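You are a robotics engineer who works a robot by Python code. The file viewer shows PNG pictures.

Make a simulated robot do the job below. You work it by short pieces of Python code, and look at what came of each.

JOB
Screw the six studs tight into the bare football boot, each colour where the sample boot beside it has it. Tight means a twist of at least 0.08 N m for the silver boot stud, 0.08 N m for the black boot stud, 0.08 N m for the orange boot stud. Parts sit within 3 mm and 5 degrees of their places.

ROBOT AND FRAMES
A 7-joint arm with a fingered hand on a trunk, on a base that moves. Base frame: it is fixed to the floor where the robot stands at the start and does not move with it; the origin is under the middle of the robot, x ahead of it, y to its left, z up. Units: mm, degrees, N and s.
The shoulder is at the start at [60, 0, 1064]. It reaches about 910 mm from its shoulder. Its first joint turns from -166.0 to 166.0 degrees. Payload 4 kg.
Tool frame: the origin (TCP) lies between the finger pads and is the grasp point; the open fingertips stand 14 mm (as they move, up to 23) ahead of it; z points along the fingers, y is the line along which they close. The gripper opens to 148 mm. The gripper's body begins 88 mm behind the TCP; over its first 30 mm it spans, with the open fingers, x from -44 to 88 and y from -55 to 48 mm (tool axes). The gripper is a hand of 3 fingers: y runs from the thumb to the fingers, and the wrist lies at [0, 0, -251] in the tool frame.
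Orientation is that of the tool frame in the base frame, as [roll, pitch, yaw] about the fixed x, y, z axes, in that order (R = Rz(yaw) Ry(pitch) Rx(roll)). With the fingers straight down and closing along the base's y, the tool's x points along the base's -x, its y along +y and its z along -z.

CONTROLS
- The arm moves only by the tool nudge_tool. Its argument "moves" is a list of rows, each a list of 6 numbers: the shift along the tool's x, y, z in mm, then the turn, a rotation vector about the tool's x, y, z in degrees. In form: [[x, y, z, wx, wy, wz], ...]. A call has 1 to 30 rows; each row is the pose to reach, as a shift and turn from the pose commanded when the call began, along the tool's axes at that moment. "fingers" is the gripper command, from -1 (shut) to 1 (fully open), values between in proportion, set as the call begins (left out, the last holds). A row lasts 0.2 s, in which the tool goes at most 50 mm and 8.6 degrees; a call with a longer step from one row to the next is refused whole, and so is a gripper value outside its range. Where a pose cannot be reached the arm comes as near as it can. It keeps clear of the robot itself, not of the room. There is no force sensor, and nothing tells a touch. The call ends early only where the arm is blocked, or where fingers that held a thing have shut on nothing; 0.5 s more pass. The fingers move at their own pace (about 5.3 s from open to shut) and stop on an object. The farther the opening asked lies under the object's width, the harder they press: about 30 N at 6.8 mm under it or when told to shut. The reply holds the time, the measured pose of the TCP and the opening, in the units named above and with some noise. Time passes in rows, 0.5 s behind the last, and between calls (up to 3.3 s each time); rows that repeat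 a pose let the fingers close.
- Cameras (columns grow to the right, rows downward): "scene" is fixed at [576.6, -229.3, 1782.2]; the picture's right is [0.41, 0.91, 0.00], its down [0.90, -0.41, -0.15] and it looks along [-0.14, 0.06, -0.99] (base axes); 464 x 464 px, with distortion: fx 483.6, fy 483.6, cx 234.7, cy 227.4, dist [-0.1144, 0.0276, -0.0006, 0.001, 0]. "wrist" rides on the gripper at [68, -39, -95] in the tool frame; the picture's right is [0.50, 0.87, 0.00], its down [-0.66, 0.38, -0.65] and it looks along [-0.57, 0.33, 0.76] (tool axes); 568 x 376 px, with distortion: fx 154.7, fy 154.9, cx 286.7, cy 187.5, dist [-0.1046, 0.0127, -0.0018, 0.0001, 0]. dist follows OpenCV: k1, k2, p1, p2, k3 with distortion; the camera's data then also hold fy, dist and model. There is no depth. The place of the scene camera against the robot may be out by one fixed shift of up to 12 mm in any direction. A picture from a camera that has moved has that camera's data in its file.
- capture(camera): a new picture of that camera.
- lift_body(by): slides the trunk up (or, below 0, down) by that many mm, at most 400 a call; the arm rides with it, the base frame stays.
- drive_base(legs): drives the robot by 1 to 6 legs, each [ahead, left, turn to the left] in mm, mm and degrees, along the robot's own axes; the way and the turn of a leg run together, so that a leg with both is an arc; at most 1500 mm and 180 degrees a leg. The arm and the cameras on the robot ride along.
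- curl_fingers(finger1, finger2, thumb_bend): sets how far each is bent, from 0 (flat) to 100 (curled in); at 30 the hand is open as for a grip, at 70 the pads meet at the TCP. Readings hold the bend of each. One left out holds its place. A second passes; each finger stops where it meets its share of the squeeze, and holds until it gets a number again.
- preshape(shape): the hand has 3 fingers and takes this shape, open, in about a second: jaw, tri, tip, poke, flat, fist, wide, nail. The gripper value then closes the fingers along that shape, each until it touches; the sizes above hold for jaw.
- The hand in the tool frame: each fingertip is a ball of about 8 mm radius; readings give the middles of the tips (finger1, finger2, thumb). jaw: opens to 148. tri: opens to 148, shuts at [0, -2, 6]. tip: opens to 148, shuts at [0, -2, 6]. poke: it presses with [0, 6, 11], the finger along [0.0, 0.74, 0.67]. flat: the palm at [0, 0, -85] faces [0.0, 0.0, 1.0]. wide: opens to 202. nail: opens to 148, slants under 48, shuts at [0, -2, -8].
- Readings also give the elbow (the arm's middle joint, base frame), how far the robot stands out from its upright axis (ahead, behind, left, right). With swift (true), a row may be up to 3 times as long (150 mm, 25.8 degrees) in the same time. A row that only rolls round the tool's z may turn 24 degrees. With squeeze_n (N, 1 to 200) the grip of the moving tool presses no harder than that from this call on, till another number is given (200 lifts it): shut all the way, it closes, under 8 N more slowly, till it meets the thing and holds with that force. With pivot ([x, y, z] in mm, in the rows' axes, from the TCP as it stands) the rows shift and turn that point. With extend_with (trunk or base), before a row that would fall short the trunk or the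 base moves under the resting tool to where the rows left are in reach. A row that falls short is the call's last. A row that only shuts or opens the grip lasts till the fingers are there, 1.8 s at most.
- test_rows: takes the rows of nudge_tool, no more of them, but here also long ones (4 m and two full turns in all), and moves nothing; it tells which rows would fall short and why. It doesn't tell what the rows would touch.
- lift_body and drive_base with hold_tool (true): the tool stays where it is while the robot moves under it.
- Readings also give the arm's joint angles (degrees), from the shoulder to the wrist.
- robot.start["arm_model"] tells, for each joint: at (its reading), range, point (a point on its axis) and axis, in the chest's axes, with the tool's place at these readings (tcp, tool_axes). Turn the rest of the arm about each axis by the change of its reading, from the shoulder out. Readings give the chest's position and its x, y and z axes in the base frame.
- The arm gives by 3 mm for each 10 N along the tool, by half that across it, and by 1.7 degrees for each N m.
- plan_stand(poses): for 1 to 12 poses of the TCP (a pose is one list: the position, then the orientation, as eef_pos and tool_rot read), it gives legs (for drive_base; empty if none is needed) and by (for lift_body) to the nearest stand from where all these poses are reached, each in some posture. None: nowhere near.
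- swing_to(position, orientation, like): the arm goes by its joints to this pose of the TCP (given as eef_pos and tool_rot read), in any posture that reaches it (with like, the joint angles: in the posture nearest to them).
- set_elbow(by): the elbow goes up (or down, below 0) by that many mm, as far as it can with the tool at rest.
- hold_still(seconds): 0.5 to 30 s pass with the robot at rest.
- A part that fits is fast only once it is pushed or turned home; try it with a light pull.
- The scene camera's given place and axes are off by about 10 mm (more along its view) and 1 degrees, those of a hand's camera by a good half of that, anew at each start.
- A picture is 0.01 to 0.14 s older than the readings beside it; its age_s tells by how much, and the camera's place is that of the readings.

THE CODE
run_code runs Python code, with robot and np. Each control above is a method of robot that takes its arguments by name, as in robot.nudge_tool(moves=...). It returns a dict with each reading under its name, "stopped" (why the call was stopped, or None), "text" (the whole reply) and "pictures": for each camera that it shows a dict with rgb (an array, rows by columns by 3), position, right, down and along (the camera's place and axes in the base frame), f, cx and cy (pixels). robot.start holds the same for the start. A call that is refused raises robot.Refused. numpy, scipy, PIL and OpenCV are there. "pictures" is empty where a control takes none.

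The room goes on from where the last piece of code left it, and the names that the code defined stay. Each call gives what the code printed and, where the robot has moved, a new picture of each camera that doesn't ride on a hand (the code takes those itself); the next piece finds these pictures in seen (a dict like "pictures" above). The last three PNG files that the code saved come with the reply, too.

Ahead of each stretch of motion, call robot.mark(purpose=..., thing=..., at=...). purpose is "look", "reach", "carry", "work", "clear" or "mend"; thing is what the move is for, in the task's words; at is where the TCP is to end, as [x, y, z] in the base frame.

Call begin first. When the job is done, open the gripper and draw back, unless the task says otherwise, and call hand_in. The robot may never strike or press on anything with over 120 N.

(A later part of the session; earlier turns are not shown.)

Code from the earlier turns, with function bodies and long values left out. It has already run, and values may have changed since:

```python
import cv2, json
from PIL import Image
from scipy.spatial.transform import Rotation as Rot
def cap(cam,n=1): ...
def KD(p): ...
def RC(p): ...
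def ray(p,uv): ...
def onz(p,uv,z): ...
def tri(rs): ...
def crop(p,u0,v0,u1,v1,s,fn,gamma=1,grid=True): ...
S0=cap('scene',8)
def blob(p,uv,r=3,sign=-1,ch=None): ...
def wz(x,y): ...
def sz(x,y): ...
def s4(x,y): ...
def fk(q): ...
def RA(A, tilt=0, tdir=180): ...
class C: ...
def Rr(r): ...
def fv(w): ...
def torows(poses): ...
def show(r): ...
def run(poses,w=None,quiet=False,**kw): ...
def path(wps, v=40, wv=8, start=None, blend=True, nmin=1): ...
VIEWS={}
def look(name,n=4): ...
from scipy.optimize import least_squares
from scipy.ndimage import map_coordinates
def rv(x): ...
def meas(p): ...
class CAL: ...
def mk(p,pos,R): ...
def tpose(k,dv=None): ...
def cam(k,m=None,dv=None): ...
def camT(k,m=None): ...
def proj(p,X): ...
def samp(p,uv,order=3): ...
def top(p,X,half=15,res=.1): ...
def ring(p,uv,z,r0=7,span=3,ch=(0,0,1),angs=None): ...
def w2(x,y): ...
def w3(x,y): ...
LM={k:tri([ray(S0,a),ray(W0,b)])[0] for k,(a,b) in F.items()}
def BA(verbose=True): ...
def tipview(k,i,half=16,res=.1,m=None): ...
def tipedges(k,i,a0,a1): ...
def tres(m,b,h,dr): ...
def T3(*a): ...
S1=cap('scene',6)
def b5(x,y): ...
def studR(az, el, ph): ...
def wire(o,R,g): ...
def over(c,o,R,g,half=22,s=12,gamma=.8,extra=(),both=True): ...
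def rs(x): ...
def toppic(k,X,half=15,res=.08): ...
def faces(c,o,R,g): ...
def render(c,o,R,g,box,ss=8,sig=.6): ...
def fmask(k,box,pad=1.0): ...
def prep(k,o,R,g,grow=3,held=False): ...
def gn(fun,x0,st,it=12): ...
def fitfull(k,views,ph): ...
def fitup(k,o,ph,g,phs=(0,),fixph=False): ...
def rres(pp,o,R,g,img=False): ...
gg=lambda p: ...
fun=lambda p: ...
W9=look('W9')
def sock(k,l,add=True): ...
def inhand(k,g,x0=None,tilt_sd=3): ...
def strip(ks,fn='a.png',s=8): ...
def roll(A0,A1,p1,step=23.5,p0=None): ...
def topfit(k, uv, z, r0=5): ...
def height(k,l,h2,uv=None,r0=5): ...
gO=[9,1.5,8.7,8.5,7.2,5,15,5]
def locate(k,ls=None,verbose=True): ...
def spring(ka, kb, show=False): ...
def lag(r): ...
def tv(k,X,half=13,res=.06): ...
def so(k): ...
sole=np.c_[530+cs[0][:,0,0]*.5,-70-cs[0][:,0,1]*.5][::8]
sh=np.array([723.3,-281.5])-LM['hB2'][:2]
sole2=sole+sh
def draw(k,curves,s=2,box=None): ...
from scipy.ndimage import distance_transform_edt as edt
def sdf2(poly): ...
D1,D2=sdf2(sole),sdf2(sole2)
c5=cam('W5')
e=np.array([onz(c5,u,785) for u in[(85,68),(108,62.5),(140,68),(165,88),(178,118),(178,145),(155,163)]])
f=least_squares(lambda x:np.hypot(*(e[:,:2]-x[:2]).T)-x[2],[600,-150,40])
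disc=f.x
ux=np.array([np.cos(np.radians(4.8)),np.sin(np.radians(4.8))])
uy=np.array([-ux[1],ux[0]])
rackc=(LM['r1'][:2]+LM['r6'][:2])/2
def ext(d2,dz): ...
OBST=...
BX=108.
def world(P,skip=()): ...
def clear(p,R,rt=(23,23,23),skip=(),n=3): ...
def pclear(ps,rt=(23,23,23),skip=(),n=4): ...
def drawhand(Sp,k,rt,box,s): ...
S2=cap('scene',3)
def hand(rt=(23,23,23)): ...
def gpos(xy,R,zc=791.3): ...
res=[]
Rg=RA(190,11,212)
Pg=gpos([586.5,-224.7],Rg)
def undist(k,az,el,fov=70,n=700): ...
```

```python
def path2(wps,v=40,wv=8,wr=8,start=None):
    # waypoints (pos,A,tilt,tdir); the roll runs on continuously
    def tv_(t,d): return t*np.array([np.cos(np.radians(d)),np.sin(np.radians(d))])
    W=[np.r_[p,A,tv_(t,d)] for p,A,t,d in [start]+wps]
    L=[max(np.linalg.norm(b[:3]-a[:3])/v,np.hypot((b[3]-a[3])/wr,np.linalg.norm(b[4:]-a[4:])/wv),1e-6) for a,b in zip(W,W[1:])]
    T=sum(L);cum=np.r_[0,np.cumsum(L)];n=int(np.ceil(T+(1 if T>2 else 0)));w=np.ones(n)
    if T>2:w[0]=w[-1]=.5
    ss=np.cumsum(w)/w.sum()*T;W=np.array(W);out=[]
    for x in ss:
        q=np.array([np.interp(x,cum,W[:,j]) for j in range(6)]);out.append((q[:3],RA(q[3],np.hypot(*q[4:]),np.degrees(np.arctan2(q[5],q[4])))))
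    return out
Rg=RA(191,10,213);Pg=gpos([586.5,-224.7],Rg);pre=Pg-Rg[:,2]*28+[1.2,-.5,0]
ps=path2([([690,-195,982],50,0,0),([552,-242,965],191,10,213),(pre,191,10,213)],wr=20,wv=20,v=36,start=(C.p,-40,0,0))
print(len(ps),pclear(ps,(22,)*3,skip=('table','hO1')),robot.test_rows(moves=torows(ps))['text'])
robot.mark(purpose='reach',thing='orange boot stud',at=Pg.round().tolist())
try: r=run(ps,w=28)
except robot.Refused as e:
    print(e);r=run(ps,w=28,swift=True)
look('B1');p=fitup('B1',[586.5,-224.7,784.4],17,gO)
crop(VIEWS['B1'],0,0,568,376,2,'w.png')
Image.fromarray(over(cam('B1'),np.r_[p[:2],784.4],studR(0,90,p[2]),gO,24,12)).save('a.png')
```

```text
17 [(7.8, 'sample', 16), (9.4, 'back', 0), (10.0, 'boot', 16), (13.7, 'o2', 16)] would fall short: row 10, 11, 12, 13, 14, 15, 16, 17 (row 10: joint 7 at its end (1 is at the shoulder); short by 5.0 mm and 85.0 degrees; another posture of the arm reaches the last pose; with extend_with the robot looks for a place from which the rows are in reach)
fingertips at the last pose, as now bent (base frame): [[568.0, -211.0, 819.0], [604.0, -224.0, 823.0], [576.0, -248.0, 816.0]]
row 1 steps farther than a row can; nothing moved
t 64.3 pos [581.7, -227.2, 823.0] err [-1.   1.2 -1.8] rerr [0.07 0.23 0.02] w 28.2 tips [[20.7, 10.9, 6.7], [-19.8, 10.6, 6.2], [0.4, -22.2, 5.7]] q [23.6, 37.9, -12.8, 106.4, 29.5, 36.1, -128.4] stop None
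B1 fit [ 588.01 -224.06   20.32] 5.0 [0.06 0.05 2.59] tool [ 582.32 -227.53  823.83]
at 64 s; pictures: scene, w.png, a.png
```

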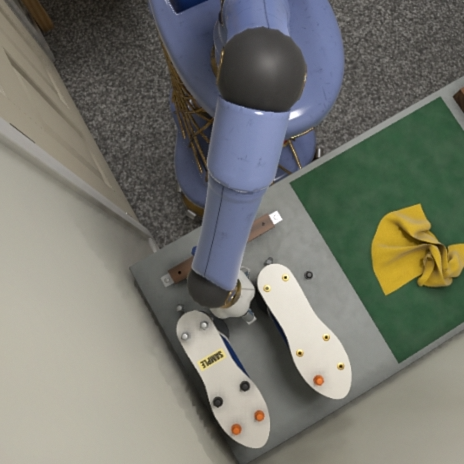

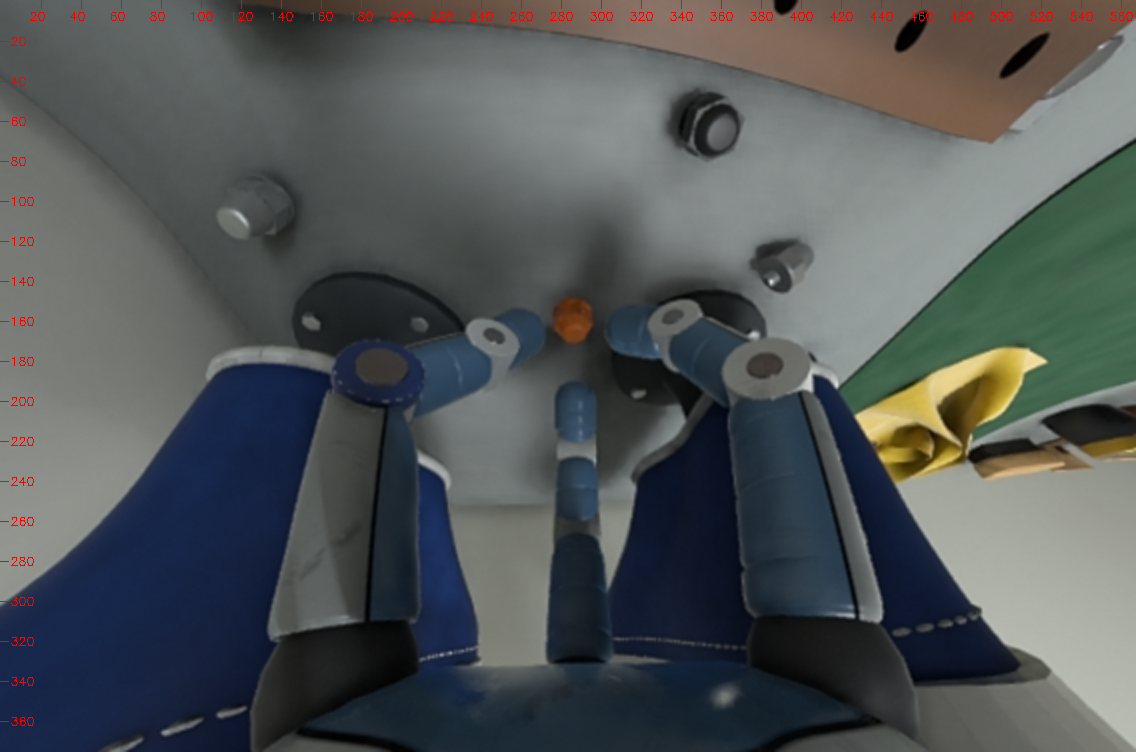

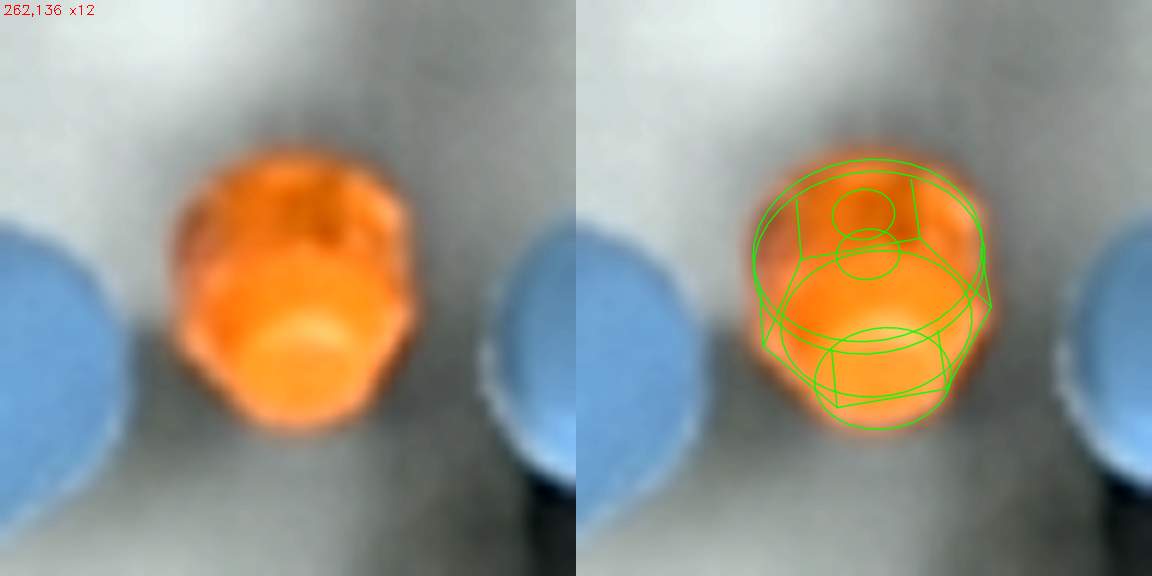

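```python
t,R=tpose('B1');d=gpos(p[:2]-[.2,0],R,792.5)-t;print(d)
ps=path([(C.p+d,C.R)],v=14);print(pclear(ps,(22,)*3,skip=('table',)))
r=run(ps)
look('B2');p=fitup('B2',np.r_[p[:2],784.4],19,gO)
t,R=tpose('B2');d=gpos(p[:2],R,792.5)-t;print(d)
Image.fromarray(over(cam('B2'),np.r_[p[:2],784.4],studR(0,90,p[2]),gO,24,12)).save('a.png')
```

```text
[  4.63532243   2.89892711 -25.42157438]
[(2.7, 'o2', 1), (6.7, 'sample', 1), (7.7, 'boot', 1), (13.2, 'bootdisc', 1)]
t 65.1 pos [585.6, -225.2, 800.5] err [-1.8  0.3  1.1] rerr [0.07 0.23 0.02] w 28.2 tips [[20.7, 10.9, 6.7], [-19.8, 10.6, 6.2], [0.4, -22.2, 5.7]] q [24.4, 41.1, -11.1, 105.9, 30.6, 33.2, -129.2] stop None
B2 fit [ 587.71 -224.61   26.97] 5.9 [0.08 0.05 1.7 ] tool [ 586.15 -225.18  799.55]
[ 0.71054314  0.00157831 -1.13862308]
at 65 s; pictures: scene, a.png
```

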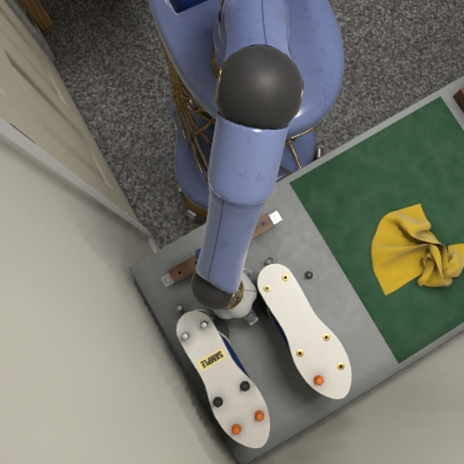

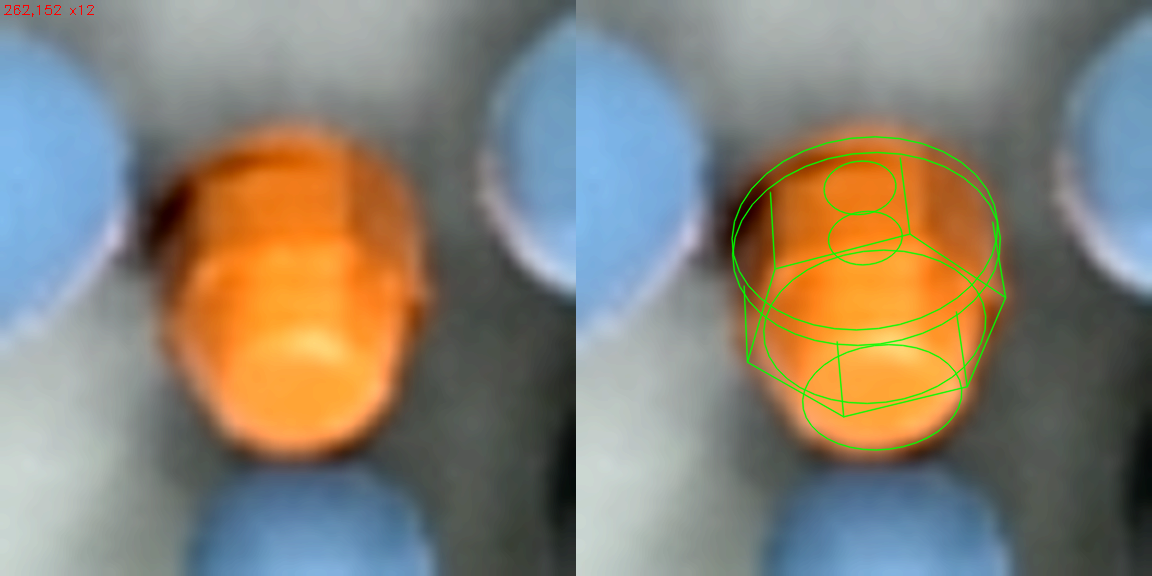

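```python
r=run([(C.p+[.1,0,-.7],C.R)]*3,w=0,squeeze_n=7)
look('B3');strip(['B2','B3'],'b.png',s=11)
p3=fitup('B3',np.r_[p[:2],784.4],19,gO)
Image.fromarray(over(cam('B3'),np.r_[p3[:2],784.4],studR(0,90,p3[2]),gO,24,12)).save('a.png')
```

```text
t 66.6 pos [586.2, -225.4, 798.3] err [-1.3  0.1 -0.4] rerr [0.07 0.23 0.02] w 14.7 tips [[11.8, 7.1, 5.2], [-12.4, 7.2, 4.1], [0.1, -14.2, 6.4]] q [24.5, 41.2, -11.0, 105.9, 30.7, 33.1, -129.3] stop None
B3 fit [ 589.16 -223.59   34.83] 3.88 [0.07 0.08 4.57] tool [ 586.9  -225.38  799.05]
at 67 s; pictures: scene, b.png, a.png
```

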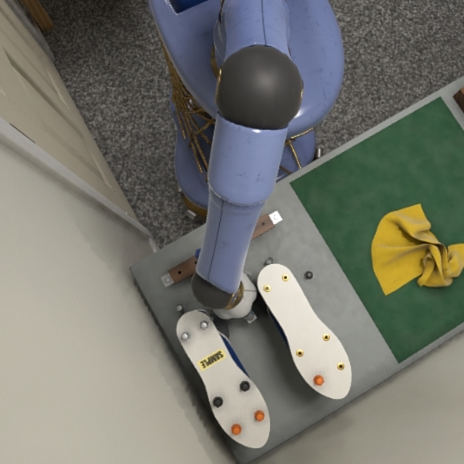

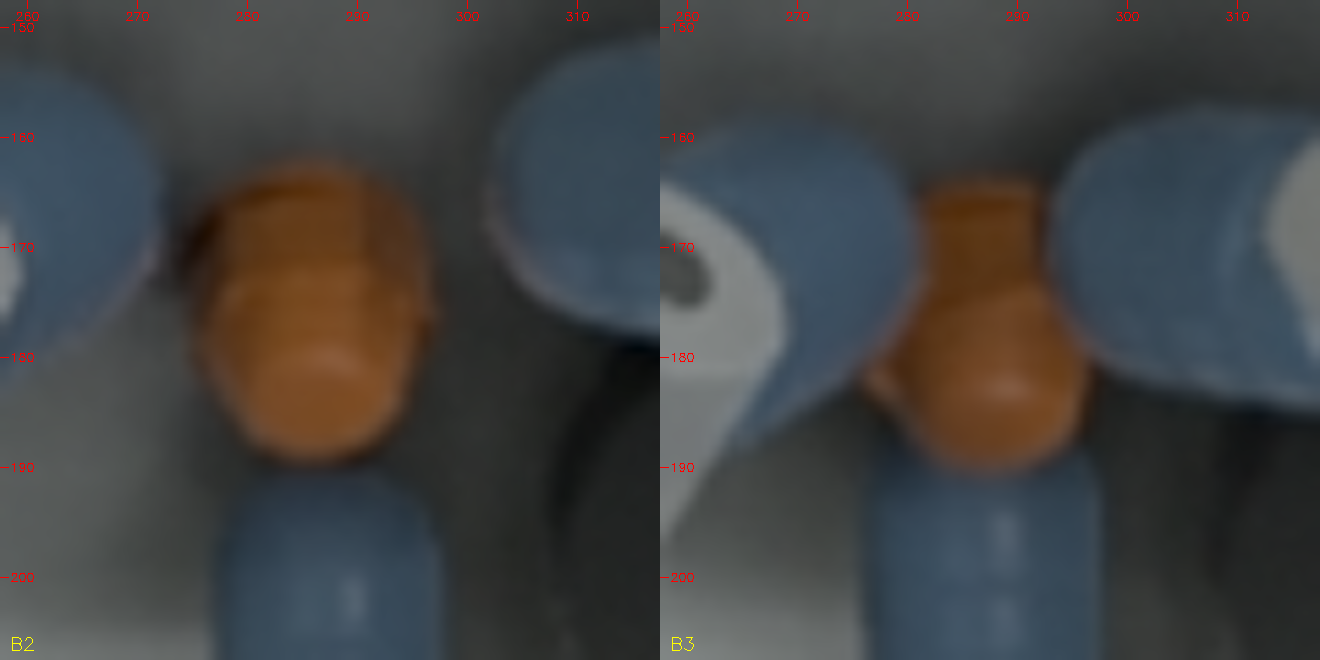

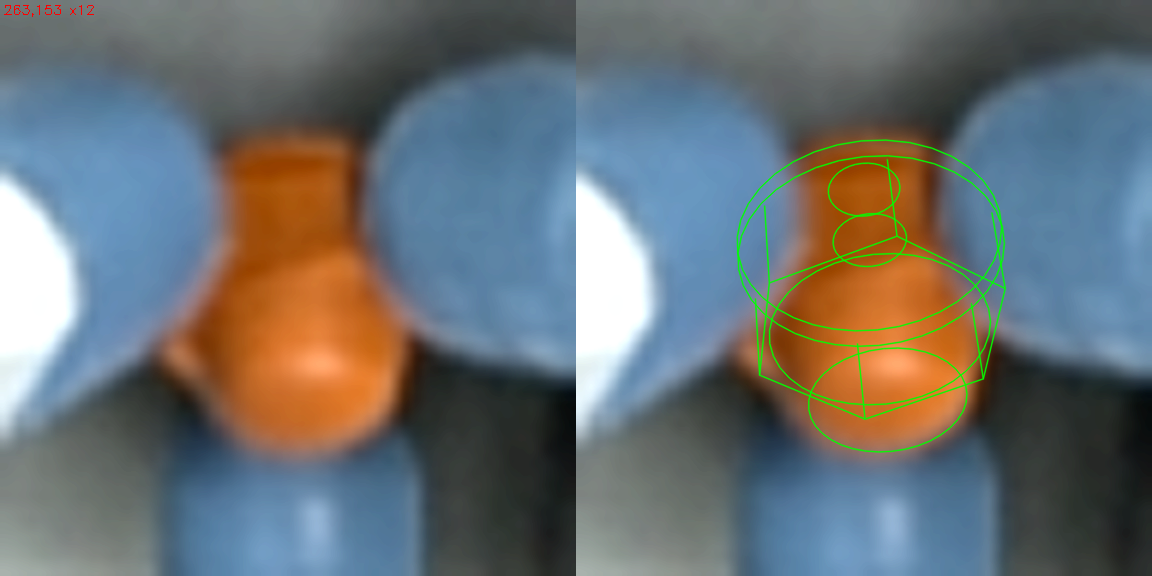

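```python
t,R=tpose('B3');off=R.T@(np.array([588.7,-223.9,779.7])-t);print('shank end in tool',off)
Ri=RA(262,10,284);Ph=LM['hO2']+[0,0,27]-Ri@off+[1.5,-1,0]
robot.mark(purpose='carry',thing='orange boot stud',at=(Ph-[0,0,28]).round().tolist())
P0=C.p+[-1.5,-1,12]
ps=[(P0,C.R)]+path2([([556,-242,968],191,10,213),([620,-205,995],215,10,237),(Ph+[-25,-10,14],258,10,280),(Ph,262,10,284)],start=(P0,191,10,213))
print(len(ps),pclear(ps,(15,)*3,skip=('table','o2')),robot.test_rows(moves=torows(ps))['text'])
r=run(ps,w=0,squeeze_n=10);OBST.pop('o2')
look('B4');t,R=locate('B4');sock('B4','hO2',False);print('to go',LM['hO2']-(t+R@off))
crop(VIEWS['B4'],200,100,520,260,4,'w.png');strip(['B3','B4'],'b.png',s=11)
```

```text
shank end in tool [ 0.80899927 -0.6550762  19.4668541 ]
16 [(7.5, 'sample', 0), (7.6, 'boot', 0), (15.7, 'samphS2', 0), (16.2, 'bootdisc', 0)] every row is in reach
fingertips at the last pose, as now bent (base frame): [[755.0, -124.0, 971.0], [770.0, -104.0, 974.0], [779.0, -127.0, 969.0]]
t 70.7 pos [767.6, -119.6, 976.8] err [-1.  -0.2  0.6] rerr [-0.18 -0.    0.11] w 15.1 tips [[11.8, 7.1, 5.2], [-12.4, 7.2, 4.1], [-0.3, -13.8, 4.4]] q [14.7, 58.0, -0.3, 36.3, 8.9, 90.4, -157.3] stop None
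B4 used ['hS1', 'hS2', 'hB1', 'hB2', 'hO2'] tool [ 767.05 -119.18  976.47] corr [-0.24  0.13 -0.79] vs cmd [-1.6   0.25  0.24] res 1.5
hO2 pred [284.17 149.12] bore [284.08 148.91] 2.7 0.1 ring [283.89 149.1 ] 6.24 0.14
to go [  0.06826386   0.78601918 -27.23343238]
at 71 s; pictures: scene, w.png, b.png
```

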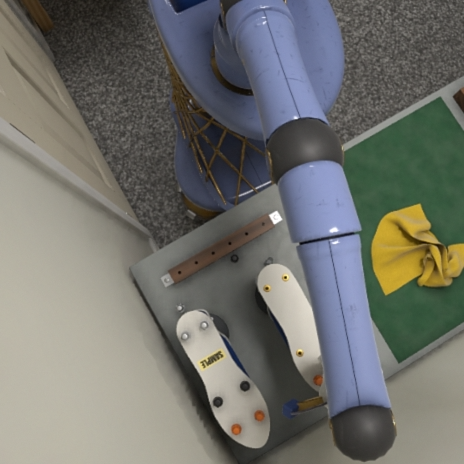

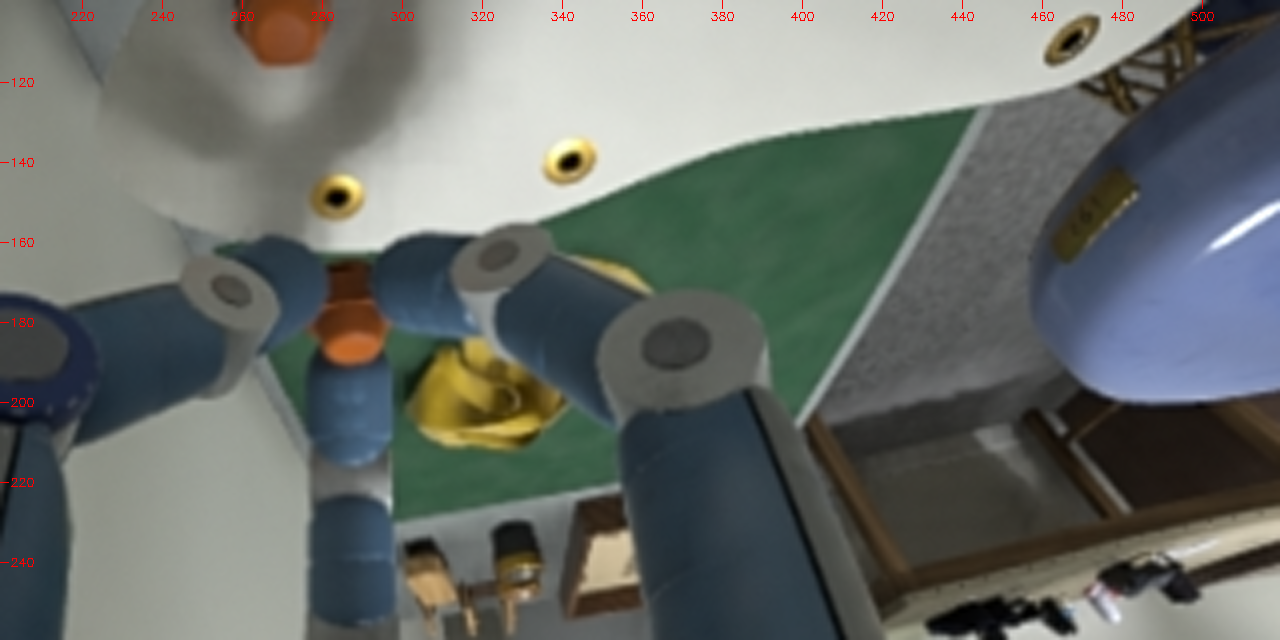

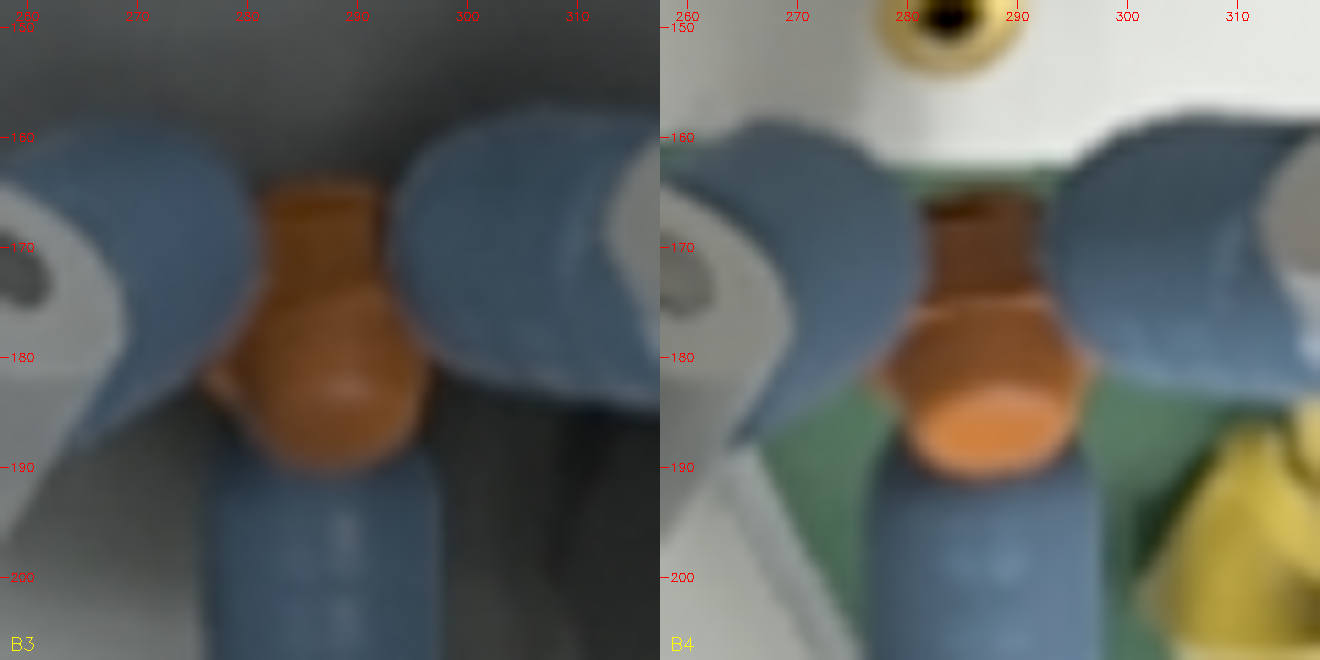

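```python
t,R=tpose('B4');o=t+R@off+[0,0,4.7+.6]
def fitfree(k,o,ph,g,sd=3,t0=(0,0)):
    x=np.r_[o,t0,ph].astype(float);xp=x.copy();pose=lambda x:(x[:3],rv([x[3],x[4],0])@studR(0,90,x[5]))
    for _ in range(2):
        pp=prep(k,*pose(x),g);x,e,s_=gn(lambda x:np.r_[rres(pp,*pose(x),g),(x-xp)[2:5]/[.3,sd,sd]*12],x,[.2,.2,.3,1.5,1.5,2.5])
    print(k,x.round(2),round(e,2));return pose(x)
o2_,R2_=fitfree('B4',o,90,gO)
Image.fromarray(np.vstack([over(cam('B4'),o,studR(0,90,88),gO,20,14),over(cam('B4'),o2_,R2_,gO,20,14)])).save('a.png')
print(o-[0,0,4.7],o2_-R2_[:,2]*4.7)
def cone(l,off,A0,A1,tl,dt,z0,z1,step=8,bias=np.zeros(3)):
    n=int(np.ceil(abs(A1-A0)/step));out=[]
    for i in range(1,n+1):
        A=A0+(A1-A0)*i/n;R=RA(A,tl,A+dt);out.append((LM[l]+[0,0,z0+(z1-z0)*i/n]-R@off+bias,R))
    return out
for A in range(282,100,-10):
    R_=RA(A,10,A+22);print(A,clear(LM['hO2']+[0,0,-1.5]-R_@off,R_,(14,)*3,n=2))
```

```text
B4 [ 7.6688e+02 -1.1591e+02  9.6229e+02  7.5000e-01 -1.2100e+00  9.2940e+01] 8.29
[ 766.27212138 -116.96669558  957.71354482] [ 766.97958858 -115.84593327  957.59316036]
282 [(0.2, 'boot'), (15.6, 'hO1')]
272 [(0.2, 'boot'), (18.8, 'hO1')]
262 [(0.2, 'boot'), (14.7, 'hO1')]
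252 [(0.2, 'boot'), (10.7, 'hO1')]
242 [(0.2, 'boot'), (7.1, 'hO1')]
232 [(0.2, 'boot'), (4.6, 'hO1')]
222 [(0.2, 'boot'), (3.4, 'hO1')]
212 [(0.2, 'boot'), (3.7, 'hO1')]
202 [(0.2, 'boot'), (5.4, 'hO1')]
192 [(0.2, 'boot'), (8.4, 'hO1')]
182 [(0.2, 'boot'), (12.1, 'hO1')]
172 [(0.2, 'boot'), (16.0, 'hO1')]
162 [(0.2, 'boot'), (19.8, 'hO1')]
152 [(0.2, 'boot'), (19.9, 'hO1')]
142 [(0.2, 'boot'), (16.5, 'hO1')]
132 [(0.2, 'boot'), (13.0, 'hO1')]
122 [(0.2, 'boot'), (10.1, 'hO1')]
112 [(0.2, 'boot'), (8.0, 'hO1')]
102 [(0.2, 'boot'), (7.0, 'hO1')]
at 71 s; pictures: a.png
```

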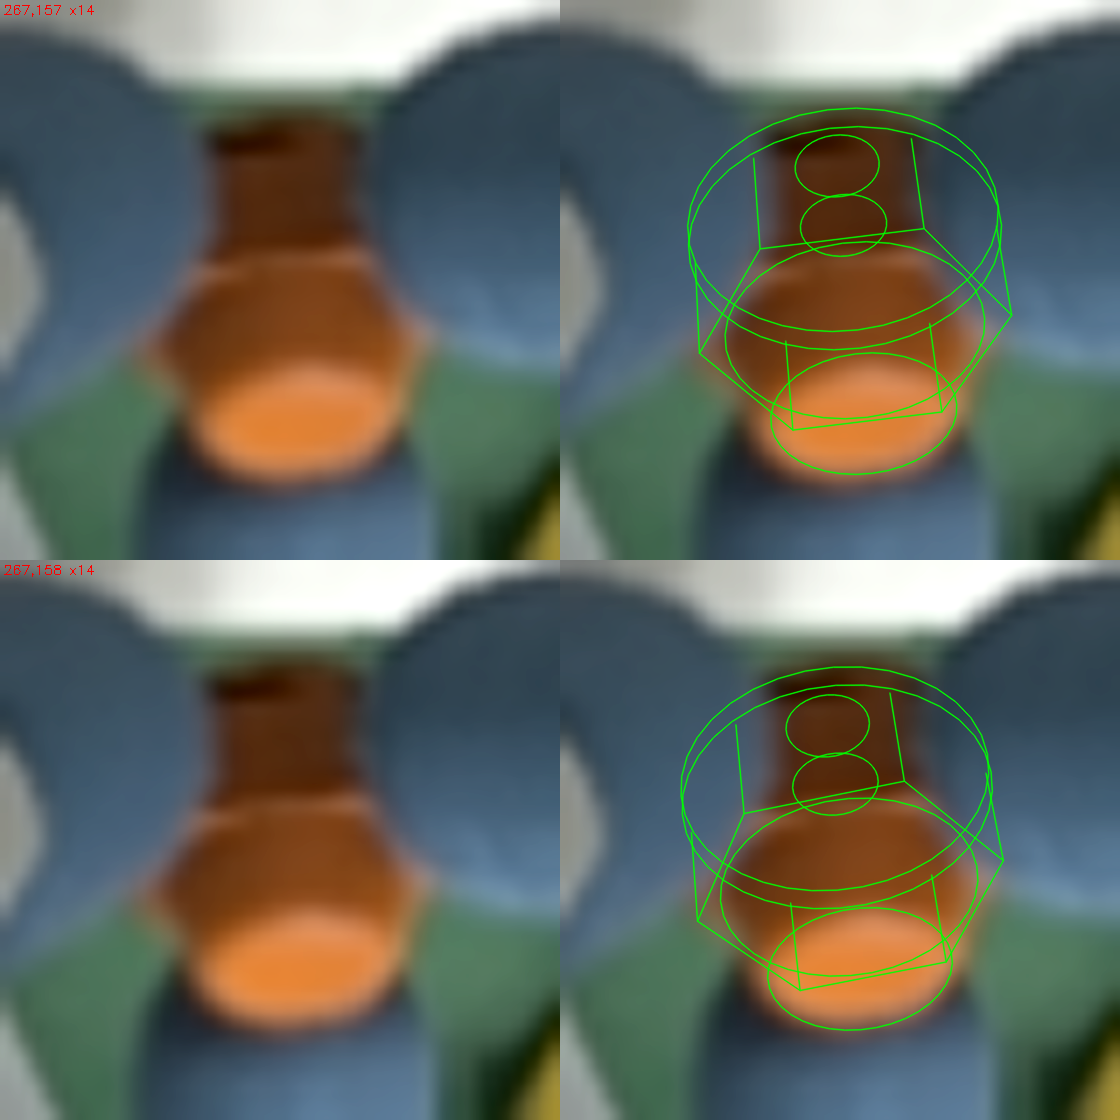

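```python
t,R=tpose('B4');off=R.T@(np.array([766.7,-116.0,957.6])-t);FREE=['hS1','hS2','hB1','hB2']
d=LM['hO2']+[0,0,1.5]-(t+R@off)
r=run(path([(C.p+d,C.R)],v=14))
look('B5');t,R=locate('B5');d=LM['hO2']-(t+R@off);print('to go',d)
assert np.hypot(*d[:2])<2
r=run([(C.p+d*[.6,.6,1]+[0,0,.3],C.R),(C.p+d*[.6,.6,1]+[0,0,-2.4],C.R)])
look('B6');t,R=locate('B6');print('to go',LM['hO2']-(t+R@off))
strip(['B5','B6'],'b.png',s=11)
```

```text
t 71.4 pos [767.2, -120.3, 950.0] err [-1.1 -0.7 -0. ] rerr [-0.18 -0.    0.11] w 15.1 tips [[11.8, 7.1, 5.2], [-12.4, 7.2, 4.1], [-0.3, -13.8, 4.4]] q [14.8, 57.9, -0.1, 41.3, 8.8, 85.7, -157.9] stop None
B5 used ['hS2', 'hB1', 'hB2'] tool [ 766.55 -118.47  949.67] corr [-1.09  1.02 -0.32] vs cmd [-1.74  1.15 -0.33] res 1.0
to go [ 0.15483925 -0.89658704 -0.92625092]
t 72.1 pos [767.0, -118.7, 948.8] err [-1.4  1.5  2.1] rerr [-0.08 -0.2   0.1 ] w 15.1 tips [[11.7, 6.2, 4.9], [-12.4, 7.2, 4.1], [-0.3, -13.8, 4.4]] q [14.9, 58.0, 0.0, 41.4, 8.8, 85.3, -158.1] stop None
B6 used ['hS2', 'hB1', 'hB2'] tool [ 766.73 -119.16  948.14] corr [-0.79 -0.01 -0.47] vs cmd [-1.65  0.99  1.46] res 0.7
to go [-0.06355233 -0.19578187  0.60728343]
at 72 s; pictures: scene, b.png
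```

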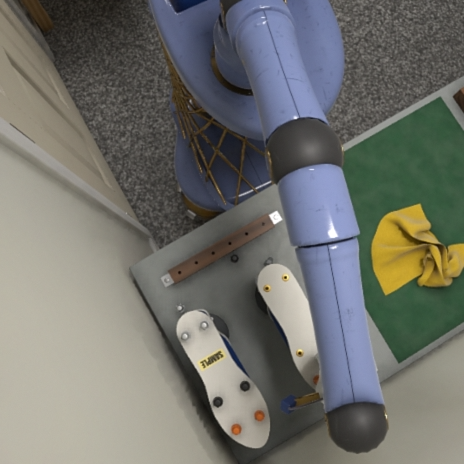

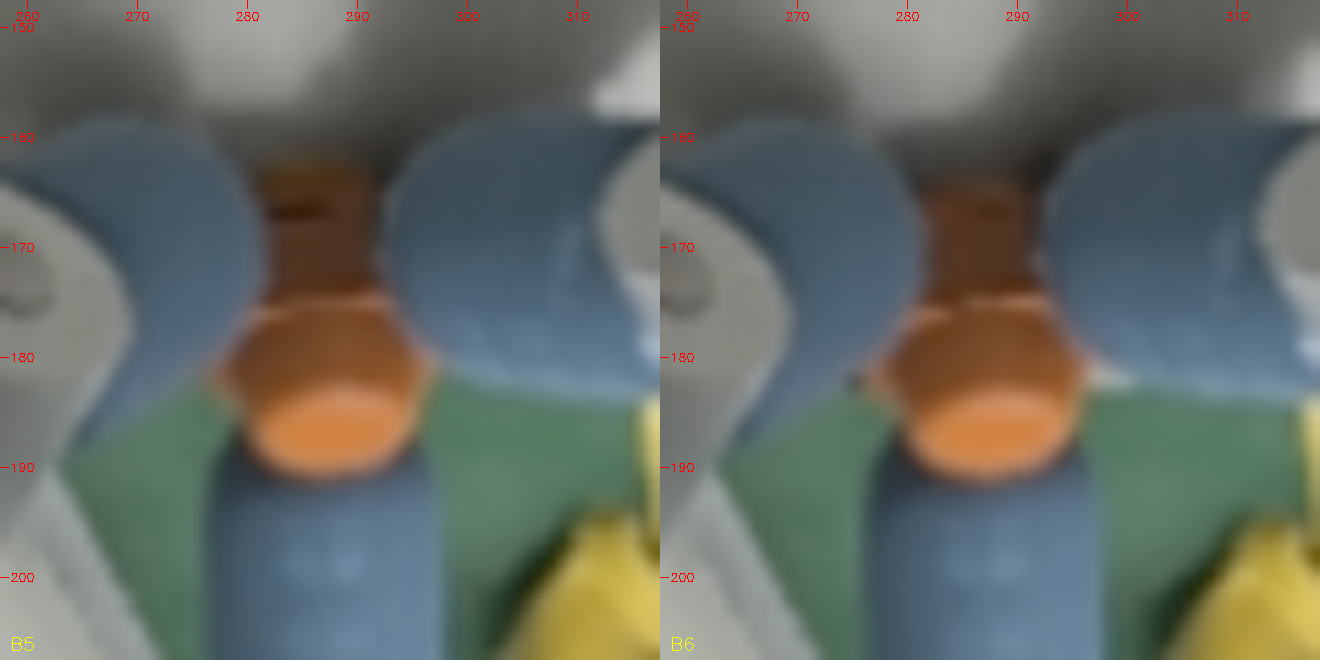

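```python
height('B6','hO2',16.5)
robot.mark(purpose='work',thing='orange boot stud',at=[764,-114,947])
bias=C.p+C.R@off-LM['hO2'];print(bias);z0=bias[2];bias[2]=0
ps=cone('hO2',off,262,132,10,22,z0,z0-.1,step=8.3,bias=bias)
r=run(ps);look('B7');t,R=locate('B7');print('to go',LM['hO2']-(t+R@off));height('B7','hO2',16.5);lag(r)
r=run([(C.p+[0,0,3.5],C.R)]);look('B8');t,R=locate('B8');print('to go',LM['hO2']-(t+R@off));height('B8','hO2',16.5)
strip(['B6','B7','B8'],'b.png')
```

```text
B6 top px [288.04 187.1 ] r 4.67 top over sole 18.86 side miss 0.16
[ 1.66353217 -0.75347713 -2.05870405]
t 75.7 pos [765.6, -116.0, 947.4] err [ 0.3 -0.8  0.8] rerr [-0.1   0.19  0.  ] w 15.7 tips [[10.7, 6.8, 5.5], [-13.6, 7.4, 4.9], [0.4, -11.6, 4.6]] q [-8.2, 46.2, -32.1, 70.5, 23.6, 59.9, -35.9] stop None
B7 used ['hB2'] tool [ 764.42 -116.5   947.27] corr [-1.21 -0.1  -0.05] vs cmd [-0.88 -1.35  0.69] res 0.7
to go [-0.71567282  2.13509582  1.47505583]
B7 top px [288.58 185.66] r 6.21 top over sole 18.14 side miss 0.32
  lag [2.4 1.4 2. ] mean 2.0 r [12.7 15.5 11.6]
t 76.3 pos [764.9, -114.5, 949.8] err [-0.4  0.7 -0.3] rerr [-0.2   0.17 -0.1 ] w 15.2 tips [[12.5, 5.8, 4.9], [-11.9, 7.0, 4.8], [0.1, -12.7, 5.4]] q [-8.4, 46.0, -32.3, 70.5, 23.5, 60.1, -35.6] stop None
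B8 used ['hB2'] tool [ 763.97 -114.94  950.01] corr [-1.46 -0.4   0.12] vs cmd [-1.33  0.21 -0.07] res 0.9
to go [-0.28270049  0.617645   -1.26704368]
B8 top px [288.09 184.21] r 6.38 top over sole 18.22 side miss 0.25
at 76 s; pictures: scene, b.png
```

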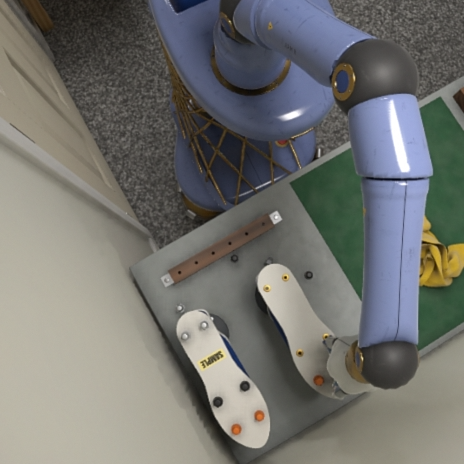

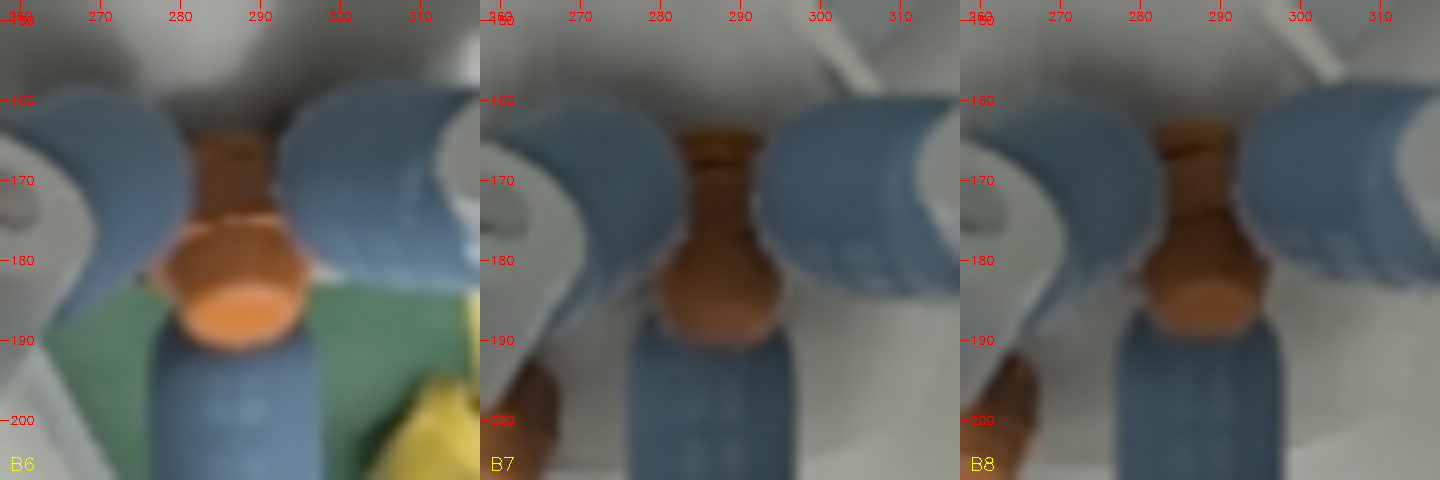

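```python
r=run([(C.p,C.R)],w=27)
BIAS=np.array([1.3,-.8,-.3])
def at(l,z): return np.r_[LM[l][:2],z]+BIAS
ps=path2([(at('hO2',949),192,0,0),(at('hO2',948),255,0,0)],wr=22,wv=12,start=(C.p,132,10,154));print(len(ps),pclear(ps,(21.5,)*3))
r=run(ps,swift=True)
look('B9');locate('B9');h=height('B9','hO2',16.5);p=fitup('B9',LM['hO2']+[0,0,h-14.4],15,gO,phs=(-15,0,15))
Image.fromarray(over(cam('B9'),np.r_[p[:2],LM['hO2'][2]+h-14.4],studR(0,90,p[2]),gO,26,12)).save('a.png')
```

```text
t 77.7 pos [765.4, -115.9, 950.4] err [ 0.1 -0.7  0.3] rerr [-0.1   0.19  0.  ] w 25.5 tips [[18.5, 10.0, 6.1], [-17.8, 11.2, 6.1], [0.2, -21.3, 6.2]] q [-8.4, 46.0, -32.2, 70.5, 23.5, 60.2, -35.7] stop None
7 [(1.6, 'boot', 0), (1.8, 'hO1', 4), (21.0, 'back', 3), (94.4, 'sample', 4)]
t 79.5 pos [768.0, -116.2, 947.1] err [ 0.4  0.8 -0.6] rerr [-0.14 -0.28  0.2 ] w 25.5 tips [[18.3, 10.6, 6.5], [-18.0, 9.7, 6.3], [0.2, -21.3, 6.2]] q [7.7, 52.0, -7.4, 52.7, 6.0, 75.4, -148.9] stop None
B9 used ['hS2', 'hB1', 'hB2'] tool [ 767.18 -115.99  947.6 ] corr [-0.77  0.32  0.04] vs cmd [-0.46  0.99 -0.1 ] res 1.0
B9 top px [287.99 184.06] r 5.1 top over sole 18.23 side miss 0.15
   [ 7.6678e+02 -1.1627e+02 -7.2000e-01] 9.09
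   [ 766.76 -116.3    27.76] 8.3
   [ 766.76 -116.3    27.72] 8.3
B9 fit [ 766.76 -116.3    27.76] 8.3 [0.05 0.09 1.54] tool [ 767.18 -115.99  947.6 ]
at 79 s; pictures: scene, a.png
```

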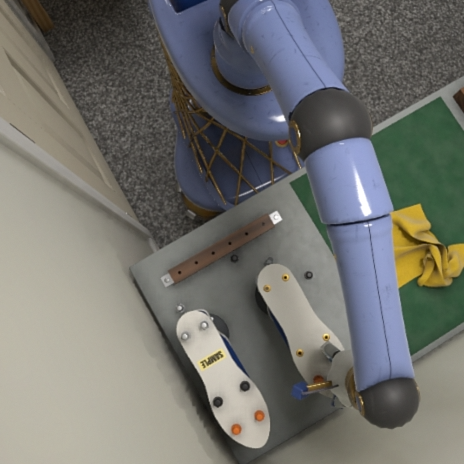

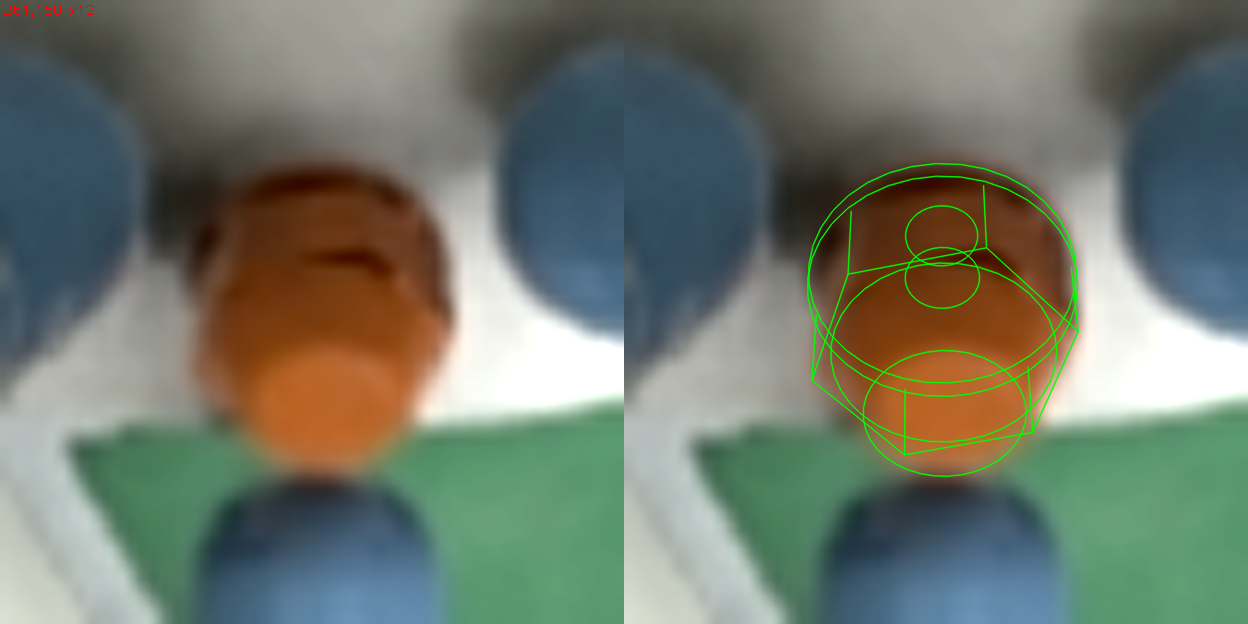

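```python
def stroke(l,name,A0,A1,z0,z1,h2,sq=10,r0=5):
    P=C.p.copy()
    if abs(P[2]-(z0+BIAS[2]))>.3: P[2]=z0+BIAS[2];run([(P,C.R)]*2,w=0,squeeze_n=sq,quiet=True)
    else: run([(P,C.R)],w=0,squeeze_n=sq,quiet=True)
    r=run(roll(A0,A1,at(l,z1)));lg=lag(r);look(name);locate(name);return height(name,l,h2,r0=r0),lg
def back(l,name,A0,A1,z,h2,g,w=26):
    run([(C.p,C.R)],w=w,quiet=True);P=at(l,z)
    r=run(roll(A0,A1,P,p0=P));look(name);locate(name);h=height(name,l,h2,r0=g[5]);return h
BIAS=np.array([1.0,-1.0,-.3])
h,lg=stroke('hO2','B10',255,-45,948,947.2,16)
assert abs(lg)<8
back('hO2','B11',-45,255,947.6,16,gO)
h,lg=stroke('hO2','B12',255,-45,947.4,946.6,15)
strip(['B10','B11','B12'],'b.png')
```

```text
t 84.0 pos [767.6, -116.4, 946.6] err [ 0.3  0.8 -0.3] rerr [ 0.22 -0.05 -0.4 ] w 10.8 tips [[11.3, 7.2, 5.2], [-13.3, 6.2, 5.6], [0.8, -13.7, 7.3]] q [-11.1, 62.4, -58.3, 52.5, 49.4, 85.0, 133.7] stop None
  lag [2.5 5.  3.3] mean 3.6 r [13.4 14.7 13.7]
B10 used ['hB1', 'hB2'] tool [ 766.95 -116.17  947.33] corr [-0.28  0.44 -0.08] vs cmd [-0.39  1.01  0.43] res 1.3
B10 top px [286.56 183.7 ] r 4.88 top over sole 16.53 side miss 0.57
t 88.2 pos [767.1, -116.9, 946.4] err [-0.2  0.3 -0.9] rerr [-0.07 -0.07  0.1 ] w 26.4 tips [[17.8, 9.2, 5.1], [-17.8, 11.7, 5.9], [0.5, -20.9, 6.2]] q [7.9, 51.9, -7.2, 52.7, 5.9, 75.4, -148.9] stop None
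B11 used ['hS2', 'hB1', 'hB2'] tool [ 766.61 -116.71  947.28] corr [-1.31  0.56  0.25] vs cmd [-0.73  0.47 -0.02] res 0.7
B11 top px [287.33 184.12] r 5.12 top over sole 16.97 side miss 0.05
t 92.8 pos [767.4, -116.4, 945.3] err [ 0.1  0.8 -1. ] rerr [ 0.15 -0.17 -0.3 ] w 13.5 tips [[12.4, 5.6, 5.1], [-12.7, 6.5, 5.8], [0.0, -13.7, 6.2]] q [-10.9, 62.3, -57.7, 52.4, 48.9, 84.7, 134.0] stop None
  lag [-5.7  2.9  0. ] mean -0.9 r [13.6 14.3 13.7]
B12 used ['hS1', 'hB1', 'hB2'] tool [ 767.07 -116.11  946.83] corr [-0.62  0.48  0.66] vs cmd [-0.27  1.07  0.53] res 1.4
B12 top px [286.67 183.62] r 4.8 top over sole 15.89 side miss 0.61
at 93 s; pictures: scene, b.png
```

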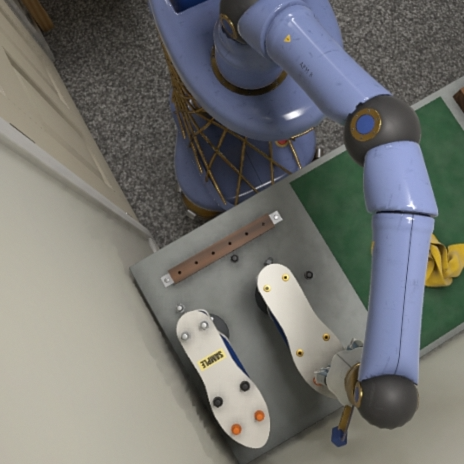

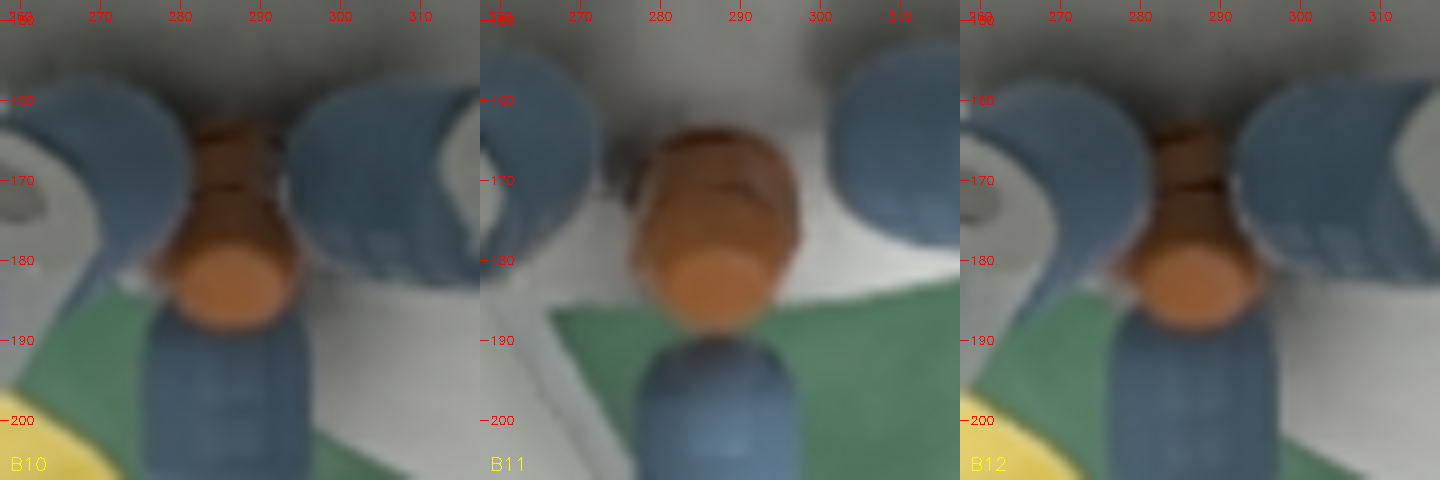

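```python
back('hO2','B13',-45,255,947.6,15,gO)
h,lg=stroke('hO2','B14',255,-45,947,946.2,14)
back('hO2','B15',-45,255,947.6,14,gO)
p=fitup('B15',LM['hO2']+[0,0,.4],15,gO,phs=(-15,0,15))
strip(['B13','B14','B15'],'b.png')
```

```text
t 97.3 pos [767.2, -117.0, 947.6] err [-0.1  0.2  0.3] rerr [-0.    0.28  0.4 ] w 26.6 tips [[19.1, 10.2, 5.8], [-19.3, 10.9, 6.6], [0.0, -21.1, 6.3]] q [8.0, 52.3, -6.9, 51.8, 5.5, 76.4, -149.0] stop None
B13 used ['hS2', 'hB1', 'hB2'] tool [ 766.64 -116.5   947.59] corr [-0.77  0.45 -0.23] vs cmd [-0.7   0.68  0.29] res 0.9
B13 top px [287.52 182.77] r 4.87 top over sole 15.95 side miss 0.25
t 102.2 pos [768.0, -117.3, 946.0] err [ 0.7 -0.1  0.1] rerr [ 0.08 -0.29 -0.4 ] w 15.0 tips [[10.6, 5.6, 4.9], [-14.9, 5.9, 6.2], [-0.7, -14.2, 5.8]] q [-11.0, 61.7, -56.7, 53.2, 48.0, 83.8, 134.0] stop None
  lag [-2.2  8.4 -2.8] mean 1.1 r [12.  16.  14.2]
B14 used ['hS1', 'hB1', 'hB2'] tool [ 767.19 -116.86  946.28] corr [-0.54 -0.15 -0.12] vs cmd [-0.15  0.32  0.38] res 1.7
B14 top px [286.11 183.89] r 4.91 top over sole 14.9 side miss 0.58
t 106.6 pos [766.5, -116.3, 948.4] err [-0.8  0.9  1.1] rerr [ 0.21 -0.07  0.4 ] w 25.5 tips [[18.4, 11.4, 5.8], [-17.8, 10.5, 6.1], [0.2, -21.2, 6.0]] q [7.6, 52.1, -8.0, 52.4, 6.7, 76.0, -149.5] stop None
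B15 used ['hS2', 'hB1', 'hB2'] tool [ 766.05 -116.67  948.73] corr [-0.83 -0.13 -0.06] vs cmd [-1.29  0.51  1.43] res 1.1
B15 top px [286.26 181.64] r 4.92 top over sole 15.36 side miss 0.16
   [ 766.99 -115.66   24.36] 8.59
   [ 766.96 -115.73   24.35] 8.56
   [ 766.98 -115.66   24.9 ] 8.58
B15 fit [ 766.96 -115.73   24.35] 8.56 [0.06 0.09 1.66] tool [ 766.05 -116.67  948.73]
at 107 s; pictures: scene, b.png
```

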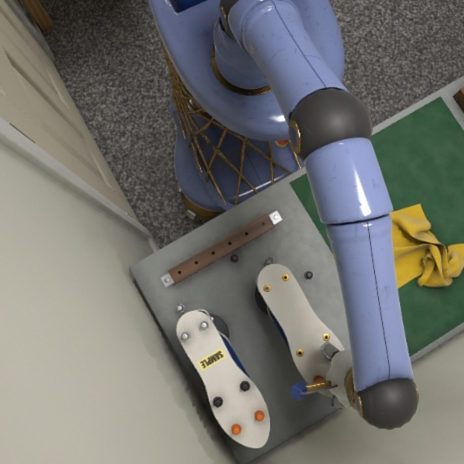

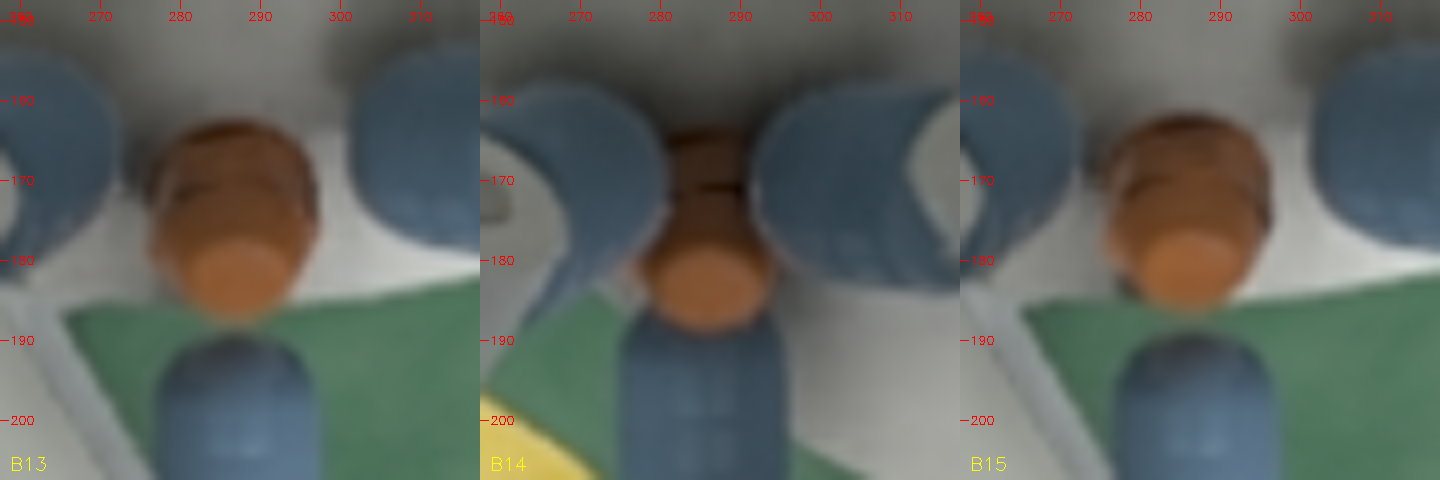

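```python
def twistz(r): return Rot.from_matrix(Rr(r)@C.R.T).as_rotvec(degrees=True)[2]
r=run(roll(255,263,at('hO2',945.5)),quiet=True)
r=run([(C.p,C.R)],w=0,squeeze_n=20)
P=at('hO2',941)
r=run(roll(263,120,P,p0=P+[0,0,.5],step=21));lg=lag(r);A=120
look('B16');locate('B16');height('B16','hO2',13.5)
strip(['B15','B16'],'b.png',s=10)
```

```text
t 108.4 pos [767.8, -117.2, 946.5] err [ 0.5 -0.   1.3] rerr [0.28 0.04 0.  ] w 11.5 tips [[11.6, 6.6, 5.6], [-12.7, 6.8, 5.8], [0.1, -13.2, 6.0]] q [8.3, 52.3, -6.4, 52.3, 5.4, 75.8, -156.6] stop None
Traceback (most recent call last):
  File "code55", line 6, in <module>
    r=run(roll(263,120,P,p0=P+[0,0,.5],step=21));lg=lag(r);A=120
  File "code7", line 22, in run
    r=robot.nudge_tool(moves=torows(poses),**kw)
Refused: row 1 steps farther than a row can; nothing moved
at 108 s; pictures: scene
```

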